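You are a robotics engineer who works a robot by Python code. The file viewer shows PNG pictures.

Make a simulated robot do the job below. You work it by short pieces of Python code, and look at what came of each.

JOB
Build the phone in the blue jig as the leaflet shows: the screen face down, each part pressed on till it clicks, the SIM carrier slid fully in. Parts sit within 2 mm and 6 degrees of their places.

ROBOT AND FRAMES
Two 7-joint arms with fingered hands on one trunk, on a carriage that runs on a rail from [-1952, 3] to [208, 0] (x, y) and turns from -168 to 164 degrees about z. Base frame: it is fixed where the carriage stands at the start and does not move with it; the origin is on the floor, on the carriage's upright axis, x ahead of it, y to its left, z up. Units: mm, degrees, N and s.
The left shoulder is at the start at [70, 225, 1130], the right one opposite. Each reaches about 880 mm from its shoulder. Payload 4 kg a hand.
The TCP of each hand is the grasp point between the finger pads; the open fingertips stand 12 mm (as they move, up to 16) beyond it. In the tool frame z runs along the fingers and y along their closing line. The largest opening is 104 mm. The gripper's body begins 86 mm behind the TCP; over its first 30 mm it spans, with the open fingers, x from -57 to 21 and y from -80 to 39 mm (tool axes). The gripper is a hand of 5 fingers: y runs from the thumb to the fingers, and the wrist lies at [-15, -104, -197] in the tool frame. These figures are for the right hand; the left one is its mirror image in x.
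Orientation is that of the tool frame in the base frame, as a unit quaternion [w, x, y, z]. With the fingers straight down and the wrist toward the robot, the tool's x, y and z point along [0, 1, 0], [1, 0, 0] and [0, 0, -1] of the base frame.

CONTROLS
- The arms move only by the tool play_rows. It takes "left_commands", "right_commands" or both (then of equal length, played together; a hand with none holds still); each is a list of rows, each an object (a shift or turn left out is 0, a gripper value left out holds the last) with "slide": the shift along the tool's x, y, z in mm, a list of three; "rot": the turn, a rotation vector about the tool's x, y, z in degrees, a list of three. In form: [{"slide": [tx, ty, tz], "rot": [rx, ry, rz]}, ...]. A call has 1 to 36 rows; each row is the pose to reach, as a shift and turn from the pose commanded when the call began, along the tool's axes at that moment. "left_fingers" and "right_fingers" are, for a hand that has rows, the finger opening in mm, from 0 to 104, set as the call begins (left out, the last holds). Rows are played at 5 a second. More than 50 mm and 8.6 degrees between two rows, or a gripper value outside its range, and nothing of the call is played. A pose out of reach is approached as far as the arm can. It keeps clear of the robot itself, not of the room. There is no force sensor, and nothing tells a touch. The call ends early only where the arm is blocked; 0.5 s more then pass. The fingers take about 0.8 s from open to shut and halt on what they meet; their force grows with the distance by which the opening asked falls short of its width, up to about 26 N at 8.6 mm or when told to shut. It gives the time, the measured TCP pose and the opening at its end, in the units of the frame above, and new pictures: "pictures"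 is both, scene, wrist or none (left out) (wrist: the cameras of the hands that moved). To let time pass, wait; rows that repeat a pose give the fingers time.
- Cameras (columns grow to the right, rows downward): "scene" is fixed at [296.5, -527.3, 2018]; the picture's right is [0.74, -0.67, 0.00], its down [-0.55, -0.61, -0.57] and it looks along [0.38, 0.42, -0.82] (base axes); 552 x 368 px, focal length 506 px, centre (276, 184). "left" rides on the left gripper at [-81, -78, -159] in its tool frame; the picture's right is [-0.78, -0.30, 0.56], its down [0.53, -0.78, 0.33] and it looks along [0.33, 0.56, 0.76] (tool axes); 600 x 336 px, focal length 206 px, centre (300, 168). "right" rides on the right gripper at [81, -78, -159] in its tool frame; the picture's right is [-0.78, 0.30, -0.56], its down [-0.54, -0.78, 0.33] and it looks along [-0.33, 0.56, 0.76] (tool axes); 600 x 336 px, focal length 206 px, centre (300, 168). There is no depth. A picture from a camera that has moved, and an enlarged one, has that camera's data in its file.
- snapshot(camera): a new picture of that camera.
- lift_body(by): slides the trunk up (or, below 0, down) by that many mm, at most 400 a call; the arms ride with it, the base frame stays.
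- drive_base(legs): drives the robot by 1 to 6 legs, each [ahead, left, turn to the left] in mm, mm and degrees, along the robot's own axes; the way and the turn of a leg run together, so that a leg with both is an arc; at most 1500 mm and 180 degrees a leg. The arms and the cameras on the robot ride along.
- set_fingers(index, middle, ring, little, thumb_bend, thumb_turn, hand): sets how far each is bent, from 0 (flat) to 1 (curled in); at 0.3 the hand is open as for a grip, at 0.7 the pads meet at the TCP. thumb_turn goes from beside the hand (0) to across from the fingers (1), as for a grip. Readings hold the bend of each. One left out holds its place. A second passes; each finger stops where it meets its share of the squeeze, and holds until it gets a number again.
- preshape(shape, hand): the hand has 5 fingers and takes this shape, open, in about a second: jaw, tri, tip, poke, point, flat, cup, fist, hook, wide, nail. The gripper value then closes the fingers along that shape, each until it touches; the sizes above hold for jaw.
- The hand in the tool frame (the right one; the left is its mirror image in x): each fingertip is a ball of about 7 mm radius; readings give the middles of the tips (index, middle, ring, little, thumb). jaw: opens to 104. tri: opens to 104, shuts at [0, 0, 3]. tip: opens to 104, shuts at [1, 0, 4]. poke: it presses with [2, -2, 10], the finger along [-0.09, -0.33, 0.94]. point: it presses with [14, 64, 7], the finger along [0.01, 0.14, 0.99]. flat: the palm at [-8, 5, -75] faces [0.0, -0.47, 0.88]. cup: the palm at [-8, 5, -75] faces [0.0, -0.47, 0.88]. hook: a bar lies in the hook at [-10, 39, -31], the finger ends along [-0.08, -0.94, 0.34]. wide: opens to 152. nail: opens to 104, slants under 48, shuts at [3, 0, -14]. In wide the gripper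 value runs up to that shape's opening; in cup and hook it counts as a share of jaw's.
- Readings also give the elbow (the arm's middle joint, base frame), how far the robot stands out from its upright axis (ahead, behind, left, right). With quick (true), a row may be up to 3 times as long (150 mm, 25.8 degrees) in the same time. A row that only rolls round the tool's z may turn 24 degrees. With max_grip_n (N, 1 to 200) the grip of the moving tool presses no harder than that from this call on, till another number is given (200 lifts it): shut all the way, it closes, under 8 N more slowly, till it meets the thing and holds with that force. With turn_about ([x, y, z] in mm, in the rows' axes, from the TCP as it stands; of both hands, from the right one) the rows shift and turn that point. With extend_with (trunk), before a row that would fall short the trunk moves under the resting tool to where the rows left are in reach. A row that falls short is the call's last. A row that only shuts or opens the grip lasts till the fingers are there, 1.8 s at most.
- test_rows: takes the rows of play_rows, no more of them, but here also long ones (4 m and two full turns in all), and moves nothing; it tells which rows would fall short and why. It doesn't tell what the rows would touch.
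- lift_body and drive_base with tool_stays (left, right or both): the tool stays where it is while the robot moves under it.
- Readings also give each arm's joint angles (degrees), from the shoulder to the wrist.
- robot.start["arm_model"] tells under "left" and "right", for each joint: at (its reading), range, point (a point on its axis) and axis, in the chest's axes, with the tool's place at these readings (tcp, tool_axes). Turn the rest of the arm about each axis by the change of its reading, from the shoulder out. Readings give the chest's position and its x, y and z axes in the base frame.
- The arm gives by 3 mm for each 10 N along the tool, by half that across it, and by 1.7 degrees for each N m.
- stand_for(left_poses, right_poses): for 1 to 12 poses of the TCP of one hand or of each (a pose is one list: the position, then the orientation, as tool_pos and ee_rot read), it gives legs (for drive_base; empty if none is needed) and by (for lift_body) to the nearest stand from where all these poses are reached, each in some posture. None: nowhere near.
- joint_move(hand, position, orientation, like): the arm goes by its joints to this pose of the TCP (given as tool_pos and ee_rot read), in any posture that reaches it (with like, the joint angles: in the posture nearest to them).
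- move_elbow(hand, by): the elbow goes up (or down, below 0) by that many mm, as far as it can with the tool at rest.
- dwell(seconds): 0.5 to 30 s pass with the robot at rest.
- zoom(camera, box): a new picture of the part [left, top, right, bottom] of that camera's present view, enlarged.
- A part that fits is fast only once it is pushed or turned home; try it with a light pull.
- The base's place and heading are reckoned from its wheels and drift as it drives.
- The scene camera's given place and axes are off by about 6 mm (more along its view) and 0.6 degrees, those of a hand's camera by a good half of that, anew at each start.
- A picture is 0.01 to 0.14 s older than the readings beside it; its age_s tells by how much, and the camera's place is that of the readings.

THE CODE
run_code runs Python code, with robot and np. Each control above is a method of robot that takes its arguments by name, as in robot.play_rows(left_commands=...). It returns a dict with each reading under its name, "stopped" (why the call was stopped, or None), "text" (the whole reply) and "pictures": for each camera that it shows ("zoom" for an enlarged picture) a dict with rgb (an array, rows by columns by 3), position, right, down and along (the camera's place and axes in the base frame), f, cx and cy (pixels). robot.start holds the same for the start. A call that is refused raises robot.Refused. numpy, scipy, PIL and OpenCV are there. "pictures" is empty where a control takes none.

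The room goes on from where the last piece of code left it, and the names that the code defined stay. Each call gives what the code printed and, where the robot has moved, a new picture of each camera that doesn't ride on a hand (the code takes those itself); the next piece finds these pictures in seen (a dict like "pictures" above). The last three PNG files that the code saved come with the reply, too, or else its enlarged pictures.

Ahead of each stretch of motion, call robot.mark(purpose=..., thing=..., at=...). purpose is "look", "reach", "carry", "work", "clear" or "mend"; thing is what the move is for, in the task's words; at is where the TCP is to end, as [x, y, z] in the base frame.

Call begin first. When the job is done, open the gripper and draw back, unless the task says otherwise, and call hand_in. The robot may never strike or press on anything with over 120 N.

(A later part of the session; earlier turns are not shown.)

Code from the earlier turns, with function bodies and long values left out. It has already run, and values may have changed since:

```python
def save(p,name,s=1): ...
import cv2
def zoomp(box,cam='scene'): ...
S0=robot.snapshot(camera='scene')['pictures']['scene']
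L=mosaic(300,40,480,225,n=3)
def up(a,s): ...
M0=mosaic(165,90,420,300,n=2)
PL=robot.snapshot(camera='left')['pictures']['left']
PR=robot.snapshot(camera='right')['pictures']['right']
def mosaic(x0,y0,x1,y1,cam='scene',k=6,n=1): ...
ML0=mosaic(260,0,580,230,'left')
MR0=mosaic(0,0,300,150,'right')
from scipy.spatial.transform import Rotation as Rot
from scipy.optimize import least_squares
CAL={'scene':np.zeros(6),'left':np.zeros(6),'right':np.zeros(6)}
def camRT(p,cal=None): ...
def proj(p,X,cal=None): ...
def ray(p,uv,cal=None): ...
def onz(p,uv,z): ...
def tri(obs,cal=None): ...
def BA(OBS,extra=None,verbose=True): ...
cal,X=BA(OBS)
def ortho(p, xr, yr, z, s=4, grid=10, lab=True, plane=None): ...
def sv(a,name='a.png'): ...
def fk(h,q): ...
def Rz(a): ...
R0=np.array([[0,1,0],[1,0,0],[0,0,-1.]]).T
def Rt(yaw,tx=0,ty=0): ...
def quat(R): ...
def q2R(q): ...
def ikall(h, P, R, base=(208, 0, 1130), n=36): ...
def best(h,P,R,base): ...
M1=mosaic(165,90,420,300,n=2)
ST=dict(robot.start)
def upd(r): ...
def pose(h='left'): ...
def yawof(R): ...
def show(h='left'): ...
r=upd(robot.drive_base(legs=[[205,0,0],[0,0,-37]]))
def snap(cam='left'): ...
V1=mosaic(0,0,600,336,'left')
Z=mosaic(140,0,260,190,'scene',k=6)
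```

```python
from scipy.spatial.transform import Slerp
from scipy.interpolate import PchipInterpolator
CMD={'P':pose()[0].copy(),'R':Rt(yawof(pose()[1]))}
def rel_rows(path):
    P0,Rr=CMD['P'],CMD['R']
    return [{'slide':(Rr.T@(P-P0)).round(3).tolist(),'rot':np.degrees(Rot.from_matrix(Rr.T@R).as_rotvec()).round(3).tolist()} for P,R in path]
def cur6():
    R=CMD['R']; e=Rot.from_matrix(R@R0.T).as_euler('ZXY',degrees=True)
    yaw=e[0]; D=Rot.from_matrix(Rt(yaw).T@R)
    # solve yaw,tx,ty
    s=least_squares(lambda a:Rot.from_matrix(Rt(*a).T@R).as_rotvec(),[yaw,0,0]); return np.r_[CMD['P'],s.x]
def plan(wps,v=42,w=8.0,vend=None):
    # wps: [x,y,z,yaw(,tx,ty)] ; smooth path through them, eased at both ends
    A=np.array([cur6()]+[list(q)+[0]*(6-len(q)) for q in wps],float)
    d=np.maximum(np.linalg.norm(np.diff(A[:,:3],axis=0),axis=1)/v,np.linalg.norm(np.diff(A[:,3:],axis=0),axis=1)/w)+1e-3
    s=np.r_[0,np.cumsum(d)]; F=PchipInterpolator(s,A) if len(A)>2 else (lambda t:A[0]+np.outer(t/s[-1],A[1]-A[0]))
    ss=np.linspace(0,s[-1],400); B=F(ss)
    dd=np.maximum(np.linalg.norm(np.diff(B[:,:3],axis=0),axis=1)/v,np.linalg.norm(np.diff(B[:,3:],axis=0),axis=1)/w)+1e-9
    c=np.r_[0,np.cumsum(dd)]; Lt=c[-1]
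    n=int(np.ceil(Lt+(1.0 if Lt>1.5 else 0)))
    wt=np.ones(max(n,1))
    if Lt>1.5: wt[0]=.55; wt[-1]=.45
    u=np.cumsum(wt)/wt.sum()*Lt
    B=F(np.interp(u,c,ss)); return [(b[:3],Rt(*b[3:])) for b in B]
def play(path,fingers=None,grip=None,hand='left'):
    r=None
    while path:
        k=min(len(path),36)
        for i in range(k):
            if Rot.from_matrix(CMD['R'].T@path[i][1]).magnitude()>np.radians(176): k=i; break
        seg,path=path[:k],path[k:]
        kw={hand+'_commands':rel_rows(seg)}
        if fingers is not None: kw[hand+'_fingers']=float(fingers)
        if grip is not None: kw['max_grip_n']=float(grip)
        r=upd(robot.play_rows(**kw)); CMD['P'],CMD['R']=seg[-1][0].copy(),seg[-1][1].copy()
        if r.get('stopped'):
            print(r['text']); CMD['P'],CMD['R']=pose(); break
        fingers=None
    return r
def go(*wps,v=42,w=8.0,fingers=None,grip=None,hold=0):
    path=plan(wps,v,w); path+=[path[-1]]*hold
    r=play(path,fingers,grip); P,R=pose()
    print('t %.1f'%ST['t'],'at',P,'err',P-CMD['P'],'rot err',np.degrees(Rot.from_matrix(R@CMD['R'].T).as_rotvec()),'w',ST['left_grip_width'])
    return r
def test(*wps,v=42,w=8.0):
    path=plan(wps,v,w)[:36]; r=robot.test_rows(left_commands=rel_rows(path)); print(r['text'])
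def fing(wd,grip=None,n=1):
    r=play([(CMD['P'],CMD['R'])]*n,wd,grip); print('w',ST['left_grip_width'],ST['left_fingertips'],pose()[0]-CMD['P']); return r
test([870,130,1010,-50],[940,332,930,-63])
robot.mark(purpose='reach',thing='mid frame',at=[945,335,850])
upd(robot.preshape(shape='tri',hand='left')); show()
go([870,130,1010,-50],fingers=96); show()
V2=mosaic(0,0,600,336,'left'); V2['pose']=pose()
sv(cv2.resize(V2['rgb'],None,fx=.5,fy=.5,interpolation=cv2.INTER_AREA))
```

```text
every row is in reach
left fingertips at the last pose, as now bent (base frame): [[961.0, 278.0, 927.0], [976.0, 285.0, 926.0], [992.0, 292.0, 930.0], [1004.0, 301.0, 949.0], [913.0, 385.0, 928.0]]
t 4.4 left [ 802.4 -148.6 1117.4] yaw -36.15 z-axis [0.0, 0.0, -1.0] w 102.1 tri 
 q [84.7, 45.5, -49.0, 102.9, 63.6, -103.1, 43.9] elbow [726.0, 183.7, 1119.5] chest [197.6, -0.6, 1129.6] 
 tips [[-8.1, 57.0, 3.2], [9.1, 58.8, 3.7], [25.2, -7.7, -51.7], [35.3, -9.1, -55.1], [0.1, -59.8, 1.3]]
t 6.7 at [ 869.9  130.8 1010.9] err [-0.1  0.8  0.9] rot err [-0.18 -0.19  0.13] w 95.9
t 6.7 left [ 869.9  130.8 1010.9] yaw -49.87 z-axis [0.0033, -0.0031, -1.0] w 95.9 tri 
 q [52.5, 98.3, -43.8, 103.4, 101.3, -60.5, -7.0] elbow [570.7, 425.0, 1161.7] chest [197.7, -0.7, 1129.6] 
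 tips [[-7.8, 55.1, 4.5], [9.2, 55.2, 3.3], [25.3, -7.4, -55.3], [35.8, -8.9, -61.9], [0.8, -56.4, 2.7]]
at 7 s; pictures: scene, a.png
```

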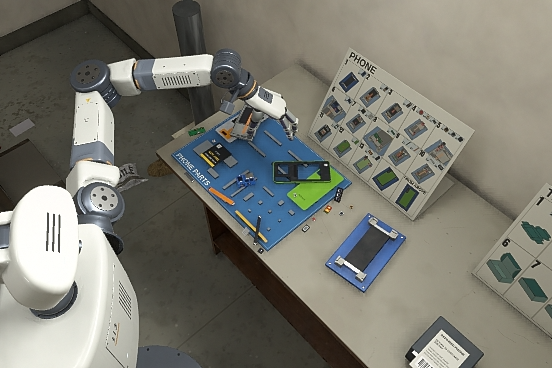

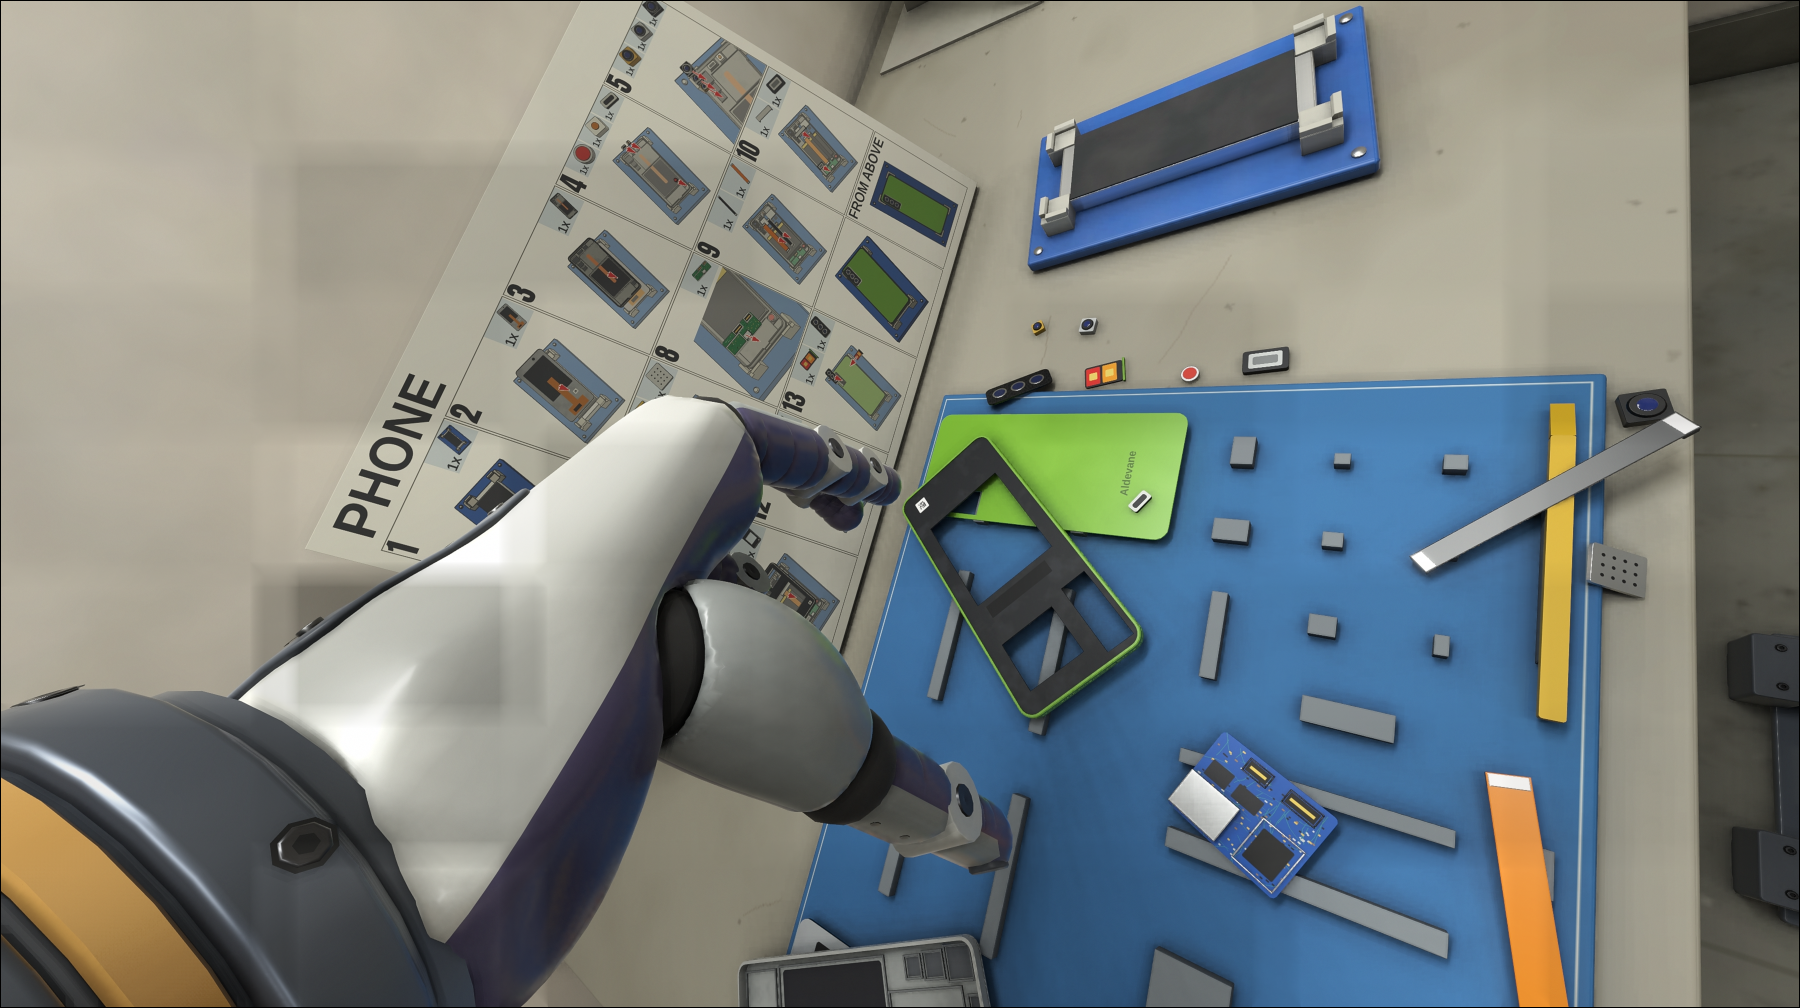

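```python
go([935,328,925,-63]); show()
V3=mosaic(0,0,600,336,'left'); V3['pose']=pose()
sv(cv2.resize(V3['rgb'],None,fx=.5,fy=.5,interpolation=cv2.INTER_AREA))
```

```text
t 8.5 at [935.3 326.6 927.1] err [ 0.3 -1.4  2.1] rot err [-0.11 -0.03  0.18] w 95.9
t 8.5 left [935.3 326.6 927.1] yaw -62.82 z-axis [0.0005, -0.0019, -1.0] w 95.9 tri 
 q [56.2, 95.6, -63.3, 61.2, 130.4, -69.0, -68.4] elbow [576.2, 418.7, 1143.7] chest [198.3, -0.0, 1130.1] 
 tips [[-7.8, 55.1, 4.5], [9.2, 55.2, 3.3], [25.3, -7.4, -55.3], [35.8, -8.9, -61.9], [0.8, -56.4, 2.7]]
at 9 s; pictures: scene, a.png
```

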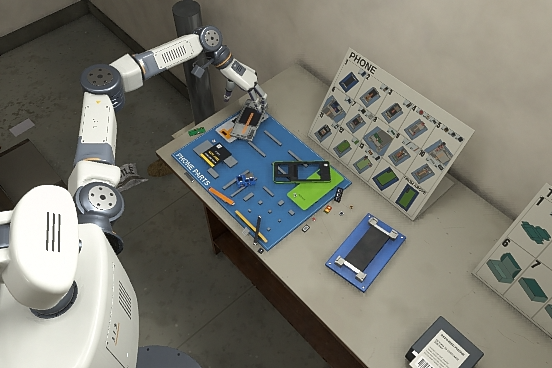

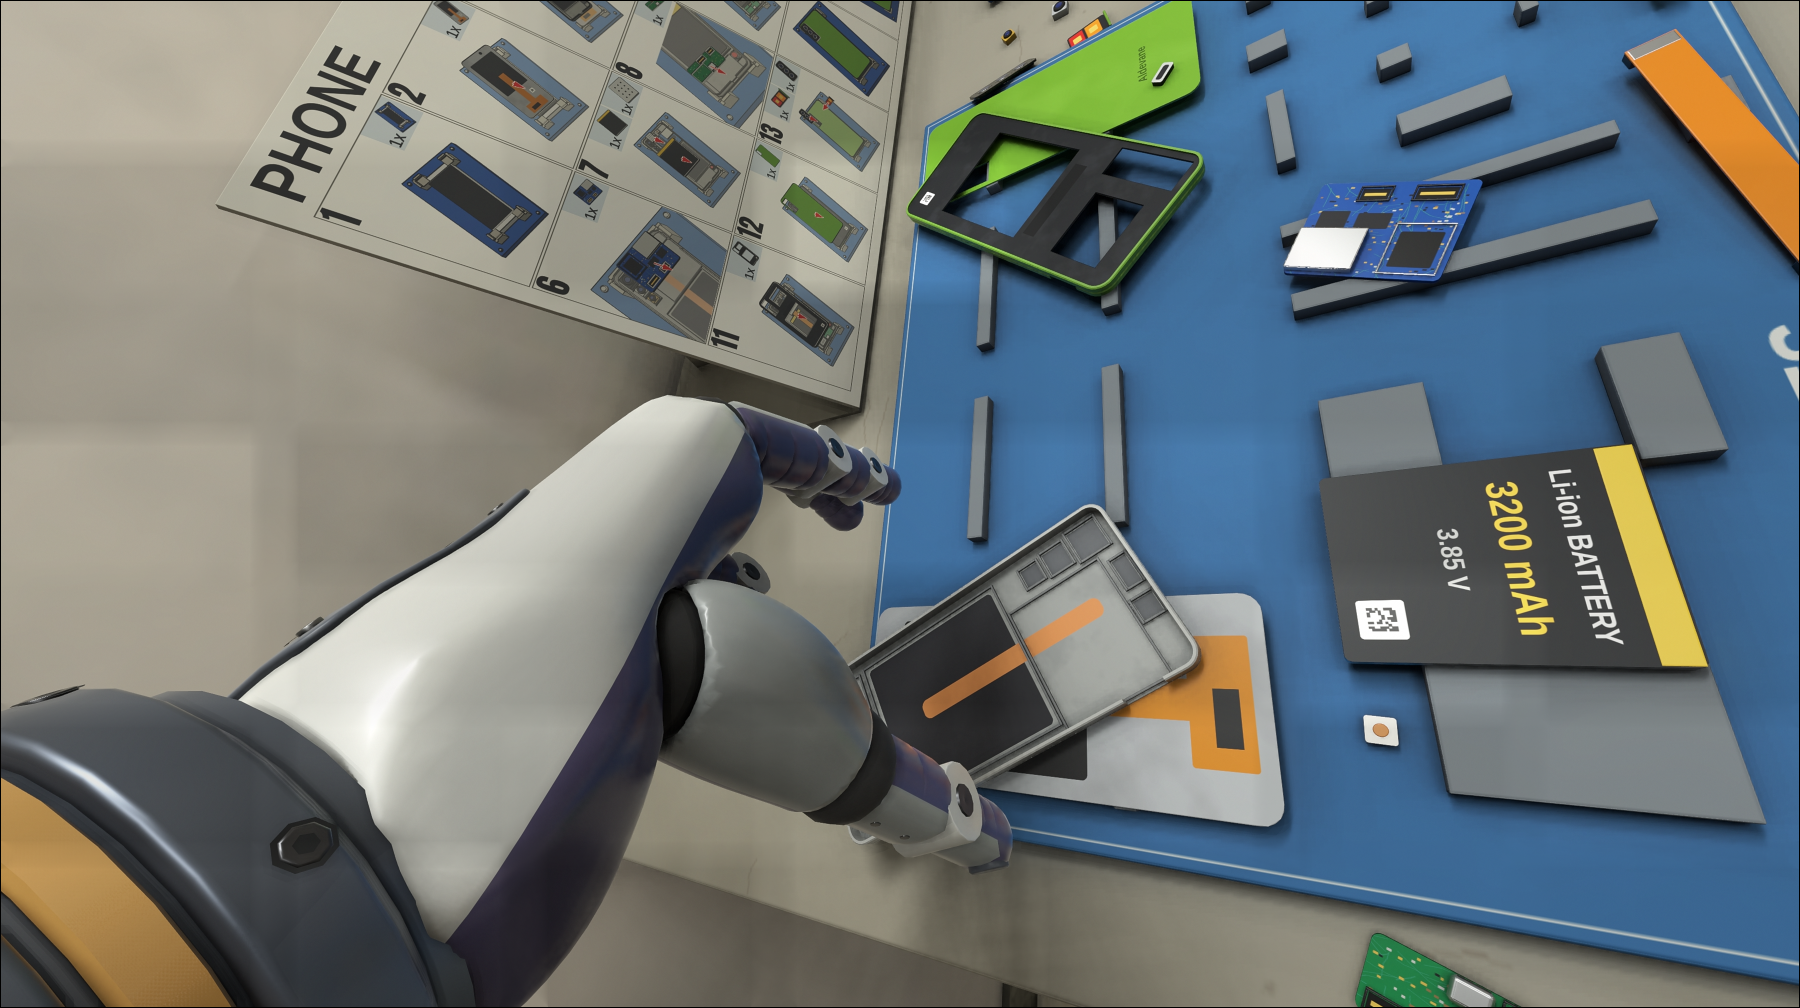

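```python
DRIFT=np.zeros(3)
for p in (M0,M1,ML0,MR0,S0,PL,PR,L): p['old']=True
L['cam']='scene'
def camRT(p,cal=None,drift=None,dp=None):
    c=(cal or CAL)[p['cam']]
    if '_R' not in p:
        R=np.array([p['right'],p['down'],p['along']]).T; u,s,vt=np.linalg.svd(R); p['_R']=u@vt
    R=p['_R']; T=np.array(p['position'],float)+R@c[:3]; R=R@cv2.Rodrigues(np.radians(c[3:6]))[0]
    if p.get('old') or p['cam']=='scene':
        d=DRIFT if drift is None else drift; a=np.radians(d[2]); Rd=np.array([[np.cos(a),-np.sin(a),0],[np.sin(a),np.cos(a),0],[0,0,1]]); o=np.array([200.,0,0])
        T=Rd@(T-o)+o+[d[0],d[1],0]; R=Rd@R
    dp=p.get('dp') if dp is None else dp
    if dp is not None:
        Rd=cv2.Rodrigues(np.radians(dp[3:6]))[0]; o=p['pose'][0] if 'pose' in p else T
        T=Rd@(T-o)+o+dp[:3]; R=Rd@R
    return R,T
def projRT(p,R,T,X):
    c=(np.asarray(X,float)-T)@R
    return np.stack([p['f']*c[...,0]/c[...,2]+p['cx']-0.5,p['f']*c[...,1]/c[...,2]+p['cy']-0.5],-1)
def patch(p,X,half,s):
    g=np.arange(-half*s,half*s+1)/s; Yg,Xg=np.meshgrid(-g,-g)
    P=np.stack([X[0]+Xg,X[1]+Yg,np.full_like(Xg,X[2])],-1); uv=proj(p,P).astype(np.float32)
    R,T=camRT(p)
    ok=((X-T)@R[:,2])>20
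    h,w=p['rgb'].shape[:2]; c=uv[uv.shape[0]//2,uv.shape[1]//2]
    ok=ok and 15<c[0]<w-15 and 15<c[1]<h-15
    return cv2.remap(p['rgb'],uv[...,0],uv[...,1],cv2.INTER_LINEAR),ok
def match(ref,new,X,half=6,search=8,s=5,Xref=None,blur=1.5):
    X=np.array(X,float)
    a,ok1=patch(ref,X if Xref is None else Xref,half,s); b,ok2=patch(new,X,half+search,s)
    if not(ok1 and ok2): return None,0,None
    a=cv2.GaussianBlur(a,(0,0),blur); b=cv2.GaussianBlur(b,(0,0),blur)
    m=cv2.matchTemplate(b,a,cv2.TM_CCOEFF_NORMED); i,j=np.unravel_index(np.argmax(m),m.shape)
    if i in(0,m.shape[0]-1) or j in(0,m.shape[1]-1): return None,0,None
    di=.5*(m[i-1,j]-m[i+1,j])/(m[i-1,j]-2*m[i,j]+m[i+1,j]); dj=.5*(m[i,j-1]-m[i,j+1])/(m[i,j-1]-2*m[i,j]+m[i,j+1])
    d=np.array([-(i+di-search*s)/s,-(j+dj-search*s)/s,0])
    return proj(new,X+d),m[i,j],d
LM=dict(X)
# more landmarks from the scene picture
for nm,uv,z in(('txtP',(90,393),832.2),('txtS',(255,556),832.2),('txtE',(165,455),832.2),('b32',(297,398),844.8),('bLi',(292,437),844.8),('flexbk',(357,259),842),('ald',(820,643),840),('mb1',(463,573),841),('mb2',(502,563),841),('mb3',(451,533),842),('sim1',(984,706),826),('sim2',(973,721),826),('sub1',(186,239),827),('sub2',(221,229),827)):
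    LM[nm]=onz(M0,uv,z)
OBS={k:[(M0,proj(M0,LM[k]))] for k in LM}
for k in LM:
    s=k+': '
    for nm,v in(('ML',ML0),('MR',MR0),('V1',V1),('V2',V2),('V3',V3)):
        uv,sc,d=match(M0,v,LM[k],half=5 if k[:3] in('cam','sim','sen','ear','mot') or k[0]=='s' and k[1] in 'NF' else 7,search=14 if nm[0]=='V' else 4)
        if sc>0.7: OBS[k].append((v,uv)); s+='%s %.2f %s  '%(nm,sc,d[:2].round(1))
    print(s)
```

```text
matNR: MR 0.97 [-0.2 -0.4]  V1 0.84 [ 2.7 -1.3]  
matFR: MR 0.94 [0. 0.]  V1 0.80 [ 2.2 -1. ]  
matNL: ML 0.96 [ 0.6 -0.3]  
motor: ML 0.76 [ 0.3 -0.2]  MR 0.88 [ 0.1 -0.2]  V1 0.82 [ 2.2 -1.3]  V2 0.75 [3.1 0.1]  
spk: ML 0.86 [ 0.2 -0.1]  MR 0.99 [ 0.  -0.2]  V1 0.98 [ 1.9 -1.3]  V2 0.86 [2.8 0.4]  
camS: ML 0.95 [0.1 0.4]  MR 0.97 [ 0.1 -0. ]  V1 0.97 [ 2.1 -1.1]  V2 0.95 [3.2 0.7]  
camG: ML 0.74 [0.5 0.1]  MR 0.95 [ 0.3 -0.1]  V1 0.95 [ 2.3 -1.1]  
camB: MR 0.89 [-0.3 -0.2]  
ear: ML 0.90 [ 0.4 -0.2]  MR 0.98 [ 0.1 -0.2]  V1 0.99 [ 2.1 -1.5]  V2 0.92 [3.  0.4]  V3 0.88 [1.7 7. ]  
qr: ML 0.98 [0.3 0.4]  MR 0.98 [-0.1 -0.3]  V2 0.99 [3.6 0.9]  V3 0.99 [1.  8.1]  
sNL: ML 0.89 [0.  0.7]  MR 0.96 [-0.1  0. ]  V1 0.97 [ 1.9 -1. ]  V2 0.88 [2.9 1. ]  
sFL: ML 0.93 [0.4 0.3]  MR 0.97 [ 0.4 -0. ]  V1 0.98 [ 2.2 -1. ]  V2 0.93 [3.6 0.4]  
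sFR: MR 0.98 [ 0.4 -0. ]  V1 0.87 [ 2.2 -1.1]  
sNR: MR 0.94 [-0.1 -0. ]  V1 0.94 [ 1.9 -0.7]  V2 0.84 [2.6 0.3]  
sens: ML 0.99 [0.3 0.4]  V3 0.92 [3.3 6.3]  
bqr: ML 0.99 [0.2 0.3]  V3 0.99 [3.2 6.6]  
lens: MR 0.81 [ 0.1 -0.2]  V1 0.96 [ 2.2 -1.2]  
shield: MR 0.76 [-0.  -0.3]  
txtP: ML 1.00 [ 0.7 -0.4]  
txtS: ML 0.99 [ 0.5 -0.3]  
txtE: ML 0.99 [ 0.6 -0.4]  
b32: ML 0.98 [0.2 0.3]  V3 0.97 [3.6 6.8]  
bLi: ML 0.99 [0.2 0.3]  V3 0.99 [3.7 7. ]  
flexbk: ML 0.86 [ 0.5 -2. ]  V3 0.99 [2.6 8.1]  
ald: ML 0.98 [ 0.3 -0. ]  MR 0.96 [ 0.  -0.2]  V2 0.95 [3.1 0.6]  V3 0.97 [1.7 7.7]  
mb1: ML 0.95 [ 0.3 -0. ]  V2 0.94 [3.3 0.9]  V3 0.87 [2.8 7. ]  
mb2: ML 0.93 [0.3 0. ]  V2 0.92 [3.3 0.9]  V3 0.79 [2.6 7.1]  
mb3: ML 0.98 [0.2 0.5]  V2 0.97 [3.7 1.3]  V3 0.97 [3.4 8.1]  
sim1: ML 0.98 [0.1 0.5]  MR 0.99 [-0.  -0.1]  V1 0.99 [ 2.2 -1.1]  V2 0.99 [3.3 0.9]  V3 0.80 [-8.4  6.8]  
sim2: ML 0.99 [0.  0.5]  MR 0.99 [-0.1 -0.2]  V1 0.99 [ 2.2 -1.1]  V2 0.99 [3.2 0.9]  V3 0.98 [1.6 9.1]  
sub1: ML 0.97 [0.5 0.2]  
sub2: ML 0.98 [0.6 0.2]
at 9 s; pictures: none, as the robot has not moved
```

```python
OBS['sim1']=[o for o in OBS['sim1'] if o[0] is not V3]
from scipy.sparse import lil_matrix
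def BA2(OBS,verbose=True,sp=0.35,sr=0.12):
    global DRIFT
    ks=[k for k in OBS if len(OBS[k])>1]; views=[]
    for k in ks:
        for p,uv in OBS[k]:
            if not any(p is v for v in views): views.append(p)
    hv=[v for v in views if v['cam']!='scene']
    idx=[[(ks.index(k),uv) for k in ks for p,uv in OBS[k] if p is v] for v in views]
    I=[np.array([a for a,b in t]) for t in idx]; U=[np.array([b for a,b in t],float) for t in idx]
    n0=21+6*len(hv); X0=np.array([LM[k] for k in ks])
    sig=[np.hypot(0.5,0.1*v['f']/np.linalg.norm(X0[i]-v['position'],axis=1))[:,None] for v,i in zip(views,I)]
    hi=[next((j for j,h in enumerate(hv) if h is v),None) for v in views]
    G=[[ks.index(k) for k in g if k in ks] for g in (('matNR','matFR','matNL','txtP','txtS','txtE'),('sNL','sFL','sFR','sNR'))]
    def res(x):
        cal={'scene':x[:6],'left':x[6:12],'right':x[12:18]}; dr=x[18:21]; dps=x[21:n0].reshape(-1,6); X=x[n0:].reshape(-1,3); r=[]
        for v,i,u,s,j in zip(views,I,U,sig,hi):
            R,T=camRT(v,cal,dr,dps[j] if j is not None else None); r.append(((projRT(v,R,T,X[i])-u)/s).ravel())
        r+=[x[:6]/[4,4,8,.4,.4,.4],x[6:12]/[2.5,2.5,4,.3,.3,.3],x[12:18]/[2.5,2.5,4,.3,.3,.3],dr/[5,2,.5],(dps/[sp,sp,sp,sr,sr,sr]).ravel()]
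        for g in G: r.append((X[g,2]-X[g,2].mean())/.1)
        return np.concatenate(r)
    x0=np.r_[CAL['scene'],CAL['left'],CAL['right'],DRIFT,np.concatenate([v.get('dp',np.zeros(6)) for v in hv]),X0.ravel()]
    s=least_squares(res,x0,loss='soft_l1',f_scale=1.5,x_scale='jac'); x=s.x; sd=np.sqrt(np.diag(np.linalg.pinv(s.jac.T@s.jac)))
    CAL.update({'scene':x[:6],'left':x[6:12],'right':x[12:18]}); DRIFT=x[18:21]
    for j,v in enumerate(hv): v['dp']=x[21+6*j:27+6*j]
    for i,k in enumerate(ks): LM[k]=x[n0+3*i:n0+3*i+3]
    print('rms %.2f'%np.sqrt(np.mean(s.fun**2)),'\nleft',CAL['left'],sd[6:12],'\nscene',CAL['scene'],'drift',DRIFT)
    print('dp',np.array([v['dp'] for v in hv])[-8:])
    if verbose:
        for i,k in enumerate(ks): print(k,LM[k],sd[n0+3*i:n0+3*i+3],len(OBS[k]),round(tri(OBS[k])[1],2))
BA2(OBS)
```

```text
rms 0.88 
left [0.83 0.7  5.85 0.28 0.11 0.19] [1.83 1.48 2.54 0.09 0.1  0.1 ] 
scene [ -0.9    2.04 -11.31   0.68  -0.29  -0.03] drift [ 1.09 -0.48  0.06]
dp [[ 0.01  0.02  0.03  0.02  0.01  0.05]
 [ 0.17 -0.1   0.14 -0.02 -0.07  0.  ]
 [ 0.01 -0.03  0.11  0.02 -0.06 -0.04]
 [-0.53  0.52 -0.58  0.16  0.13  0.03]
 [ 0.22 -0.3   0.11 -0.09 -0.   -0.05]]
matNR [696.25 -43.97 826.12] [1.61 1.57 2.69] 3 0.1
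matFR [1017.76  -43.74  826.14] [1.48 1.34 2.69] 3 0.08
matNL [695.44 388.05 826.13] [1.85 1.83 2.69] 2 0.03
motor [854.99 -59.84 821.51] [1.47 1.44 2.67] 5 0.12
spk [817.05 -65.85 822.5 ] [1.5  1.47 2.66] 5 0.09
camS [924.26 -98.4  823.5 ] [1.42 1.38 2.69] 5 0.04
camG [ 961.29 -101.52  822.92] [1.42 1.36 2.7 ] 4 0.07
camB [680.79 -34.49 823.57] [1.88 1.89 3.42] 2 0.04
ear [863.54  26.3  837.53] [1.47 1.43 2.67] 6 0.11
qr [1003.26   42.94  840.34] [1.38 1.34 2.7 ] 5 0.09
sNL [ 786.53 -186.47  830.86] [1.52 1.51 2.66] 5 0.15
sFL [ 970.83 -159.11  830.88] [1.41 1.35 2.67] 5 0.16
sFR [ 986.18 -263.2   830.89] [1.48 1.39 2.67] 3 0.14
sNR [ 801.75 -290.37  830.91] [1.53 1.54 2.67] 4 0.12
sens [819.19 344.07 829.76] [1.64 1.64 2.76] 3 0.08
bqr [814.69 311.53 837.63] [1.63 1.61 2.73] 3 0.08
lens [961.47 -51.63 827.89] [1.51 1.39 2.79] 3 0.06
shield [687.27  34.66 826.64] [1.8  1.89 3.16] 2 0.03
txtP [709.62 370.48 826.13] [1.82 1.8  2.69] 2 0.01
txtS [709.65 234.32 826.14] [1.72 1.67 2.69] 2 0.04
txtE [714.15 313.33 826.13] [1.77 1.73 2.69] 2 0.01
b32 [780.25 289.73 837.74] [1.66 1.62 2.7 ] 3 0.03
bLi [763.16 271.99 837.87] [1.68 1.62 2.69] 3 0.03
flexbk [861.52 344.82 832.1 ] [1.59 1.61 2.88] 3 2.16
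ald [873.44   9.87 834.86] [1.46 1.42 2.67] 5 0.1
mb1 [774.28 153.7  835.28] [1.6  1.55 2.66] 4 0.03
mb2 [791.92 145.6  835.33] [1.57 1.53 2.67] 4 0.04
mb3 [785.2  175.79 835.31] [1.6  1.55 2.67] 4 0.06
sim1 [913.07 -60.99 820.32] [1.43 1.39 2.69] 5 0.04
sim2 [903.27 -63.36 820.28] [1.44 1.4  2.69] 6 0.06
sub1 [810.34 426.04 819.29] [1.86 1.94 3.04] 2 0.1
sub2 [828.14 419.04 819.56] [1.84 1.89 3.01] 2 0.13
at 9 s; pictures: none, as the robot has not moved
```

```python
OBS['flexbk']=OBS['flexbk'][:1]
def toolcam(h='left'):
    # camera in tool frame from the last view
    P,R=V3['pose']; Rc,Tc=camRT(V3,dp=np.zeros(6)); return R.T@Rc,R.T@(Tc-P)
def crop(p,box,s=1):
    x0,y0,x1,y1=[int(v) for v in box]; q=dict(p); q['rgb']=p['rgb'][y0:y1,x0:x1].copy(); q['cx']=p['cx']-x0; q['cy']=p['cy']-y0
    if s!=1: q['rgb']=cv2.resize(q['rgb'],None,fx=s,fy=s,interpolation=cv2.INTER_CUBIC); q['f']*=s; q['cx']*=s; q['cy']*=s
    return q
def poly(q,X,col=(255,0,255),closed=True,im=None):
    im=q['rgb'] if im is None else im
    cv2.polylines(im,[np.round(proj(q,X)*16).astype(np.int32)],closed,col,1,cv2.LINE_AA,4)
def ball(q,C,r=7,col=(0,255,0)):
    R,T=camRT(q); d=C-T; d/=np.linalg.norm(d); a=np.cross(d,[0,0,1.]); a/=np.linalg.norm(a); b=np.cross(d,a); t=np.linspace(0,2*np.pi,40)
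    poly(q,C+r*(np.outer(np.cos(t),a)+np.outer(np.sin(t),b)),col)
def truepose(p):
    P,R=p['pose']; dp=p.get('dp',np.zeros(6)); return P+dp[:3],cv2.Rodrigues(np.radians(dp[3:6]))[0]@R
q=crop(V3,(1500,780,2200,1850),1.3); P,R=truepose(V3)
for t in np.array(ST['left_fingertips'])[[0,1,4]]: ball(q,P+R@t)
sv(q['rgb'])
sv(np.hstack([ortho(v,(850,1060),(250,420),842,4,10) for v in (M1,V3)]),'b.png')
```

```text
at 9 s; pictures: a.png, b.png
```

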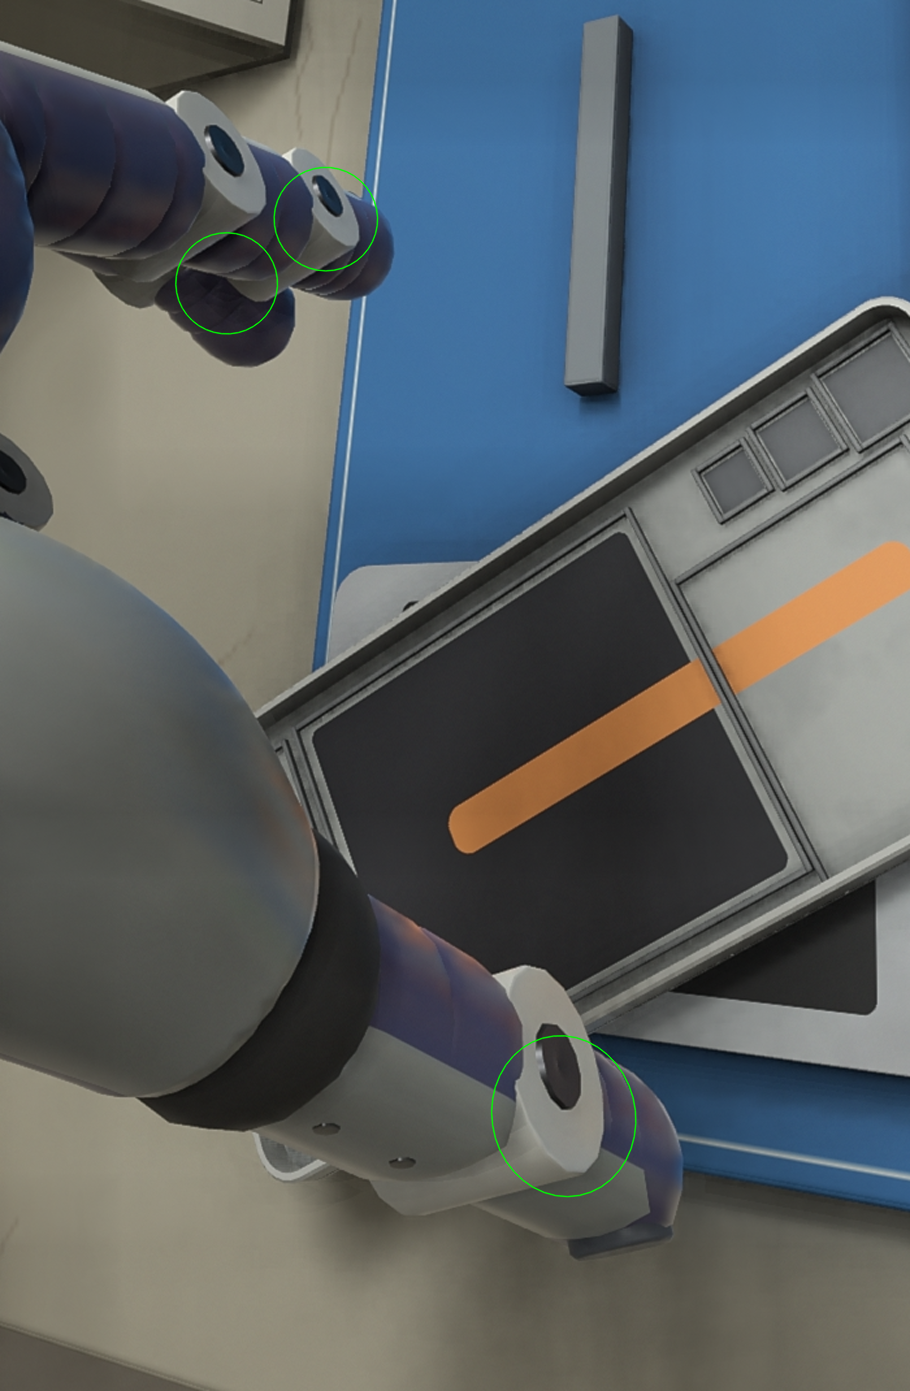

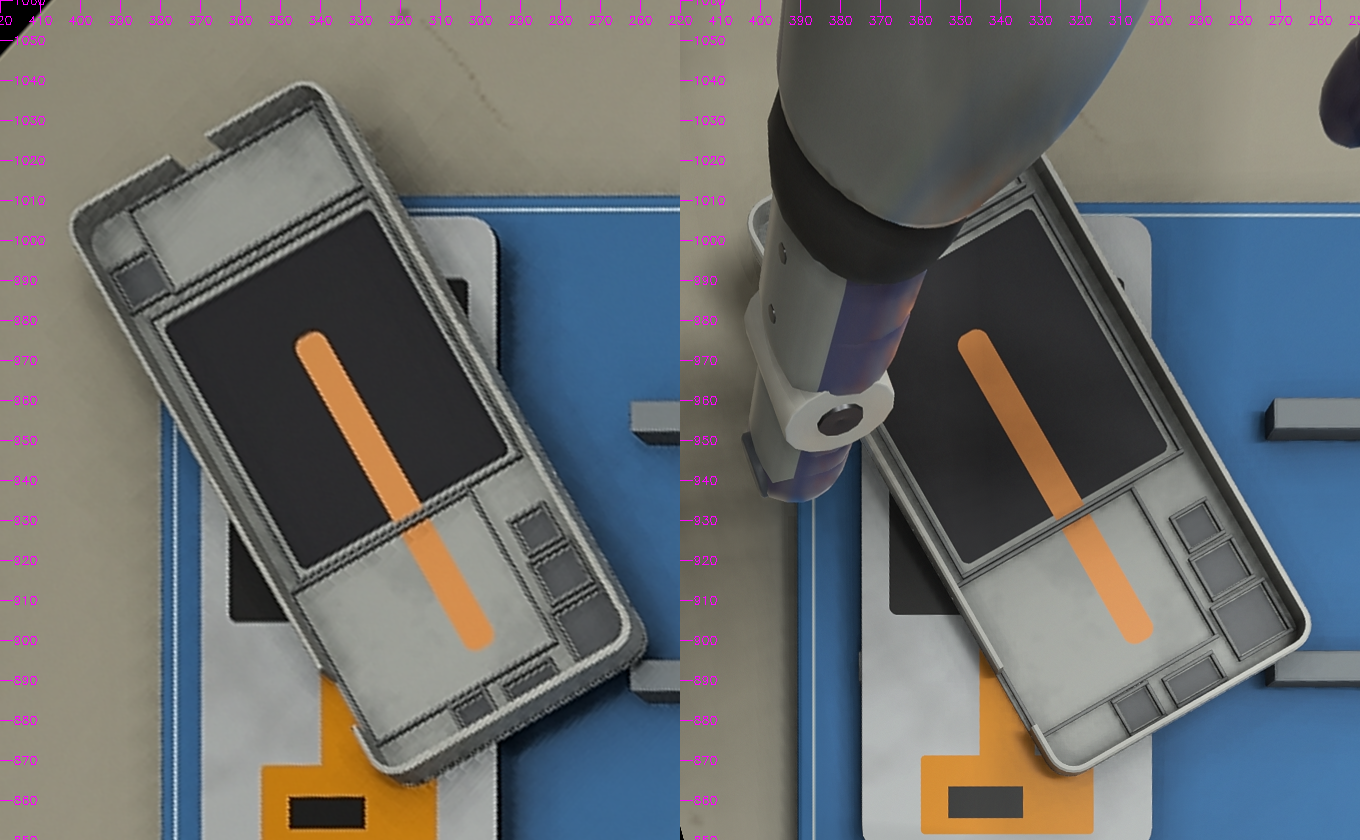

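```python
q=crop(V3,(1500,780,2200,1850),1.3)
TIPOBS=[(q,np.array(t),np.array(uv,float)) for t,uv in (([-7.8,55.1,4.0],(342,249)),([9.2,55.2,3.6],(243,315)),([0.4,-56.2,2.3],(606,1166)))]
def BA2(OBS,verbose=True,sp=0.35,sr=0.12,extra=None):
    global DRIFT
    ks=[k for k in OBS if len(OBS[k])>1]; views=[]
    for k in ks:
        for p,uv in OBS[k]:
            if not any(p is v for v in views): views.append(p)
    hv=[v for v in views if v['cam']!='scene']
    idx=[[(ks.index(k),uv) for k in ks for p,uv in OBS[k] if p is v] for v in views]
    I=[np.array([a for a,b in t]) for t in idx]; U=[np.array([b for a,b in t],float) for t in idx]
    n0=21+6*len(hv); X0=np.array([LM[k] for k in ks])
    sig=[np.hypot(0.5,0.1*v['f']/np.linalg.norm(X0[i]-v['position'],axis=1))[:,None] for v,i in zip(views,I)]
    hi=[next((j for j,h in enumerate(hv) if h is v),None) for v in views]
    G=[[ks.index(k) for k in g if k in ks] for g in (('matNR','matFR','matNL','txtP','txtS','txtE'),('sNL','sFL','sFR','sNR'))]
    def res(x):
        cal={'scene':x[:6],'left':x[6:12],'right':x[12:18]}; dr=x[18:21]; dps=x[21:n0].reshape(-1,6); X=x[n0:].reshape(-1,3); r=[]
        for v,i,u,s,j in zip(views,I,U,sig,hi):
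            R,T=camRT(v,cal,dr,dps[j] if j is not None else None); r.append(((projRT(v,R,T,X[i])-u)/s).ravel())
        r+=[x[:6]/[6,6,12,.5,.5,.5],x[6:12]/[3,3,6,.3,.3,.3],x[12:18]/[3,3,6,.3,.3,.3],dr/[5,2,.5],(dps/[sp,sp,sp,sr,sr,sr]).ravel()]
        for g in G: r.append((X[g,2]-X[g,2].mean())/.1)
        for v,t,uv in TIPOBS:
            R,T=camRT(v,cal,dr,np.zeros(6)); Pw=v['pose'][0]+v['pose'][1]@t
            r.append((projRT(v,R,T,Pw)-uv)/(0.6*v['f']/np.linalg.norm(Pw-T)))
        if extra: r.append(extra(cal,dict(zip(ks,X))))
        return np.concatenate(r)
    x0=np.r_[CAL['scene'],CAL['left'],CAL['right'],DRIFT,np.concatenate([v.get('dp',np.zeros(6)) for v in hv]),X0.ravel()]
    s=least_squares(res,x0,loss='soft_l1',f_scale=1.5,x_scale='jac'); x=s.x; sd=np.sqrt(np.diag(np.linalg.pinv(s.jac.T@s.jac)))
    CAL.update({'scene':x[:6],'left':x[6:12],'right':x[12:18]}); DRIFT=x[18:21]
    for j,v in enumerate(hv): v['dp']=x[21+6*j:27+6*j]
    for i,k in enumerate(ks): LM[k]=x[n0+3*i:n0+3*i+3]
    print('rms %.2f'%np.sqrt(np.mean(s.fun**2)),'\nleft',CAL['left'],sd[6:12],'\nscene',CAL['scene'],'right',CAL['right'],'drift',DRIFT,'tipres',s.fun[-2*len(TIPOBS):])
    print('dp',np.array([v['dp'] for v in hv])[-8:])
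    for i,k in enumerate(ks):
        if verbose or k in('matNR','sNL','bqr'): print(k,LM[k],sd[n0+3*i:n0+3*i+3],len(OBS[k]),round(tri(OBS[k])[1],2))
BA2(OBS,False)
q=crop(V3,(1500,780,2200,1850),1.3); P,R=truepose(V3)
for t in np.array(ST['left_fingertips'])[[0,1,4]]: ball(q,P+R@t)
sv(q['rgb'])
```

```text
rms 0.42 
left [-1.96 -3.44  8.11  0.27  0.11  0.18] [0.56 0.55 1.13 0.09 0.1  0.1 ] 
scene [ 1.46 -1.4  -6.83  0.7  -0.29 -0.04] right [ 1.04 -7.13 -2.97  0.19 -0.24 -0.26] drift [ 1.11 -4.26  0.04] tipres [ 0.33 -0.4   0.79 -0.37 -1.99 -0.12]
dp [[ 0.04  0.02  0.03  0.01  0.01  0.06]
 [ 0.   -0.09  0.15 -0.01 -0.02  0.  ]
 [-0.04 -0.09  0.02 -0.01 -0.02 -0.05]
 [-0.51  0.65 -0.39  0.15  0.12  0.03]
 [ 0.49 -0.28  0.12 -0.15 -0.03  0.02]]
matNR [700.42 -46.88 828.83] [0.89 0.71 1.11] 3 0.09
sNL [ 790.44 -188.9   833.48] [0.91 0.74 1.07] 5 0.13
bqr [818.17 307.23 840.61] [0.93 0.56 1.12] 3 0.04
at 9 s; pictures: a.png
```

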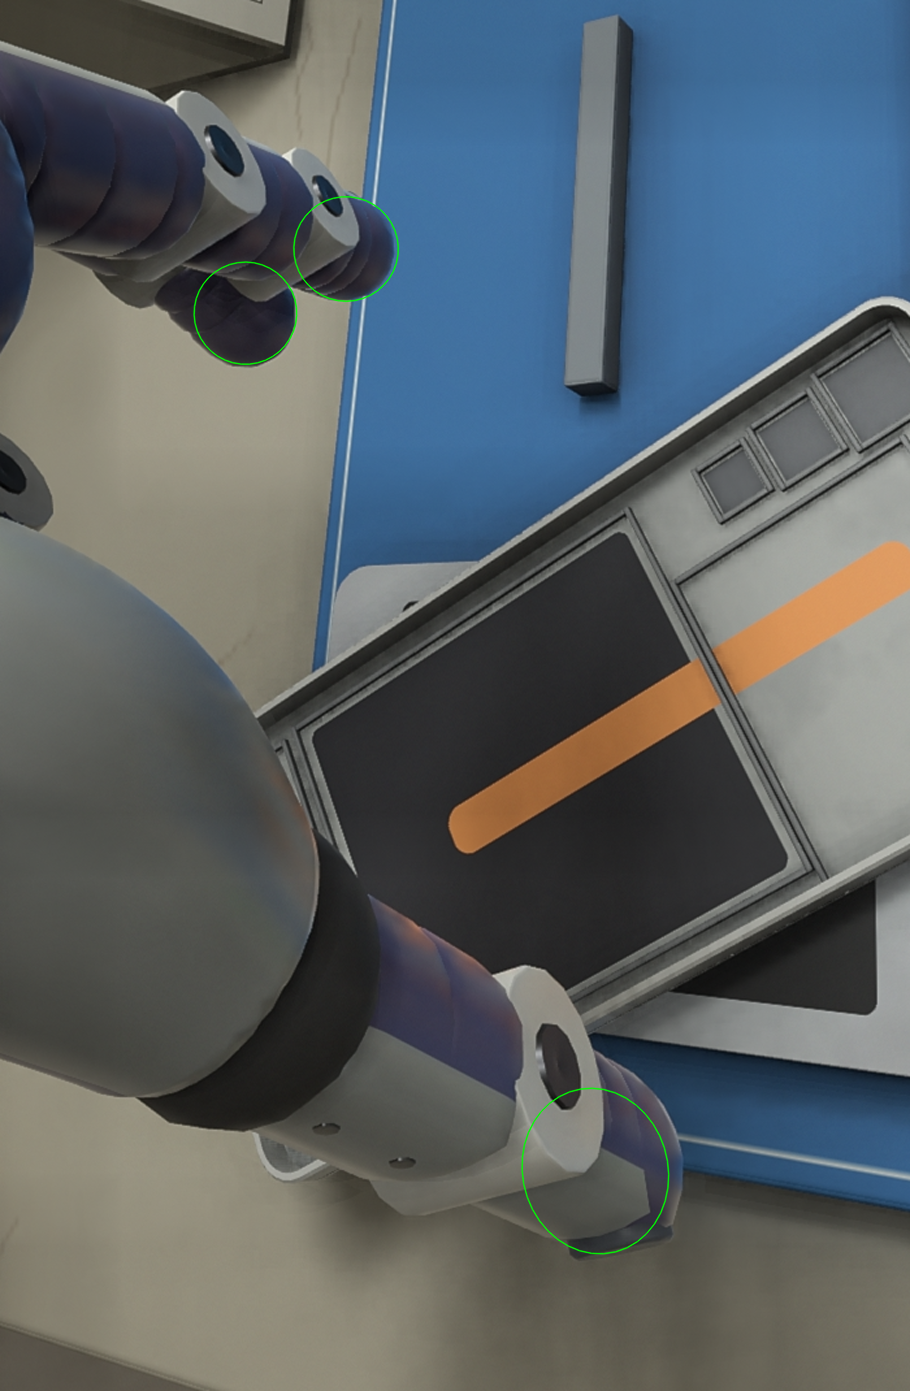

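```python
def stereo(X,ref,others,half=4,search=4,it=3,s=6,thr=.6):
    X=np.array(X,float); uv0=proj(ref,X); sc=[]
    for _ in range(it):
        obs=[(ref,uv0)]; sc=[]
        for v in others:
            uv,c,d=match(ref,v,X,half,search,s); sc.append(round(float(c),2))
            if c>thr: obs.append((v,uv))
        if len(obs)<2: print('no match',sc); return X
        X,e=tri(obs)
    print(X,'err %.2f'%e,sc); return X
def z0(p,x,y,zold,znew): return onz(p,proj(p,np.array([x,y,zold],float)),znew)
a=stereo(onz(V3,(930*2,709*2),838),V3,[M1,ML0]); b=stereo(onz(V3,(1097*2,607*2),838),V3,[M1,ML0])
c=stereo(onz(V3,(1228*2,718*2),838),V3,[M1],half=10)
c=stereo(onz(V3,(1196*2,765*2),838),V3,[M1],half=4)
sv(np.hstack([ortho(v,(860,1050),(250,415),845,5,10) for v in (M1,V3)]),'b.png')
sv(crop(V3,(1650,960,2600,1700),1.6)['rgb'])
```

```text
[979.51 342.45 839.  ] err 0.18 [0.98, 0.97]
[906.28 300.02 839.31] err 0.09 [0.98, 0.98]
[863.49 338.75 838.25] err 0.08 [0.99]
[874.45 354.43 838.1 ] err 0.08 [0.99]
at 9 s; pictures: b.png, a.png
```

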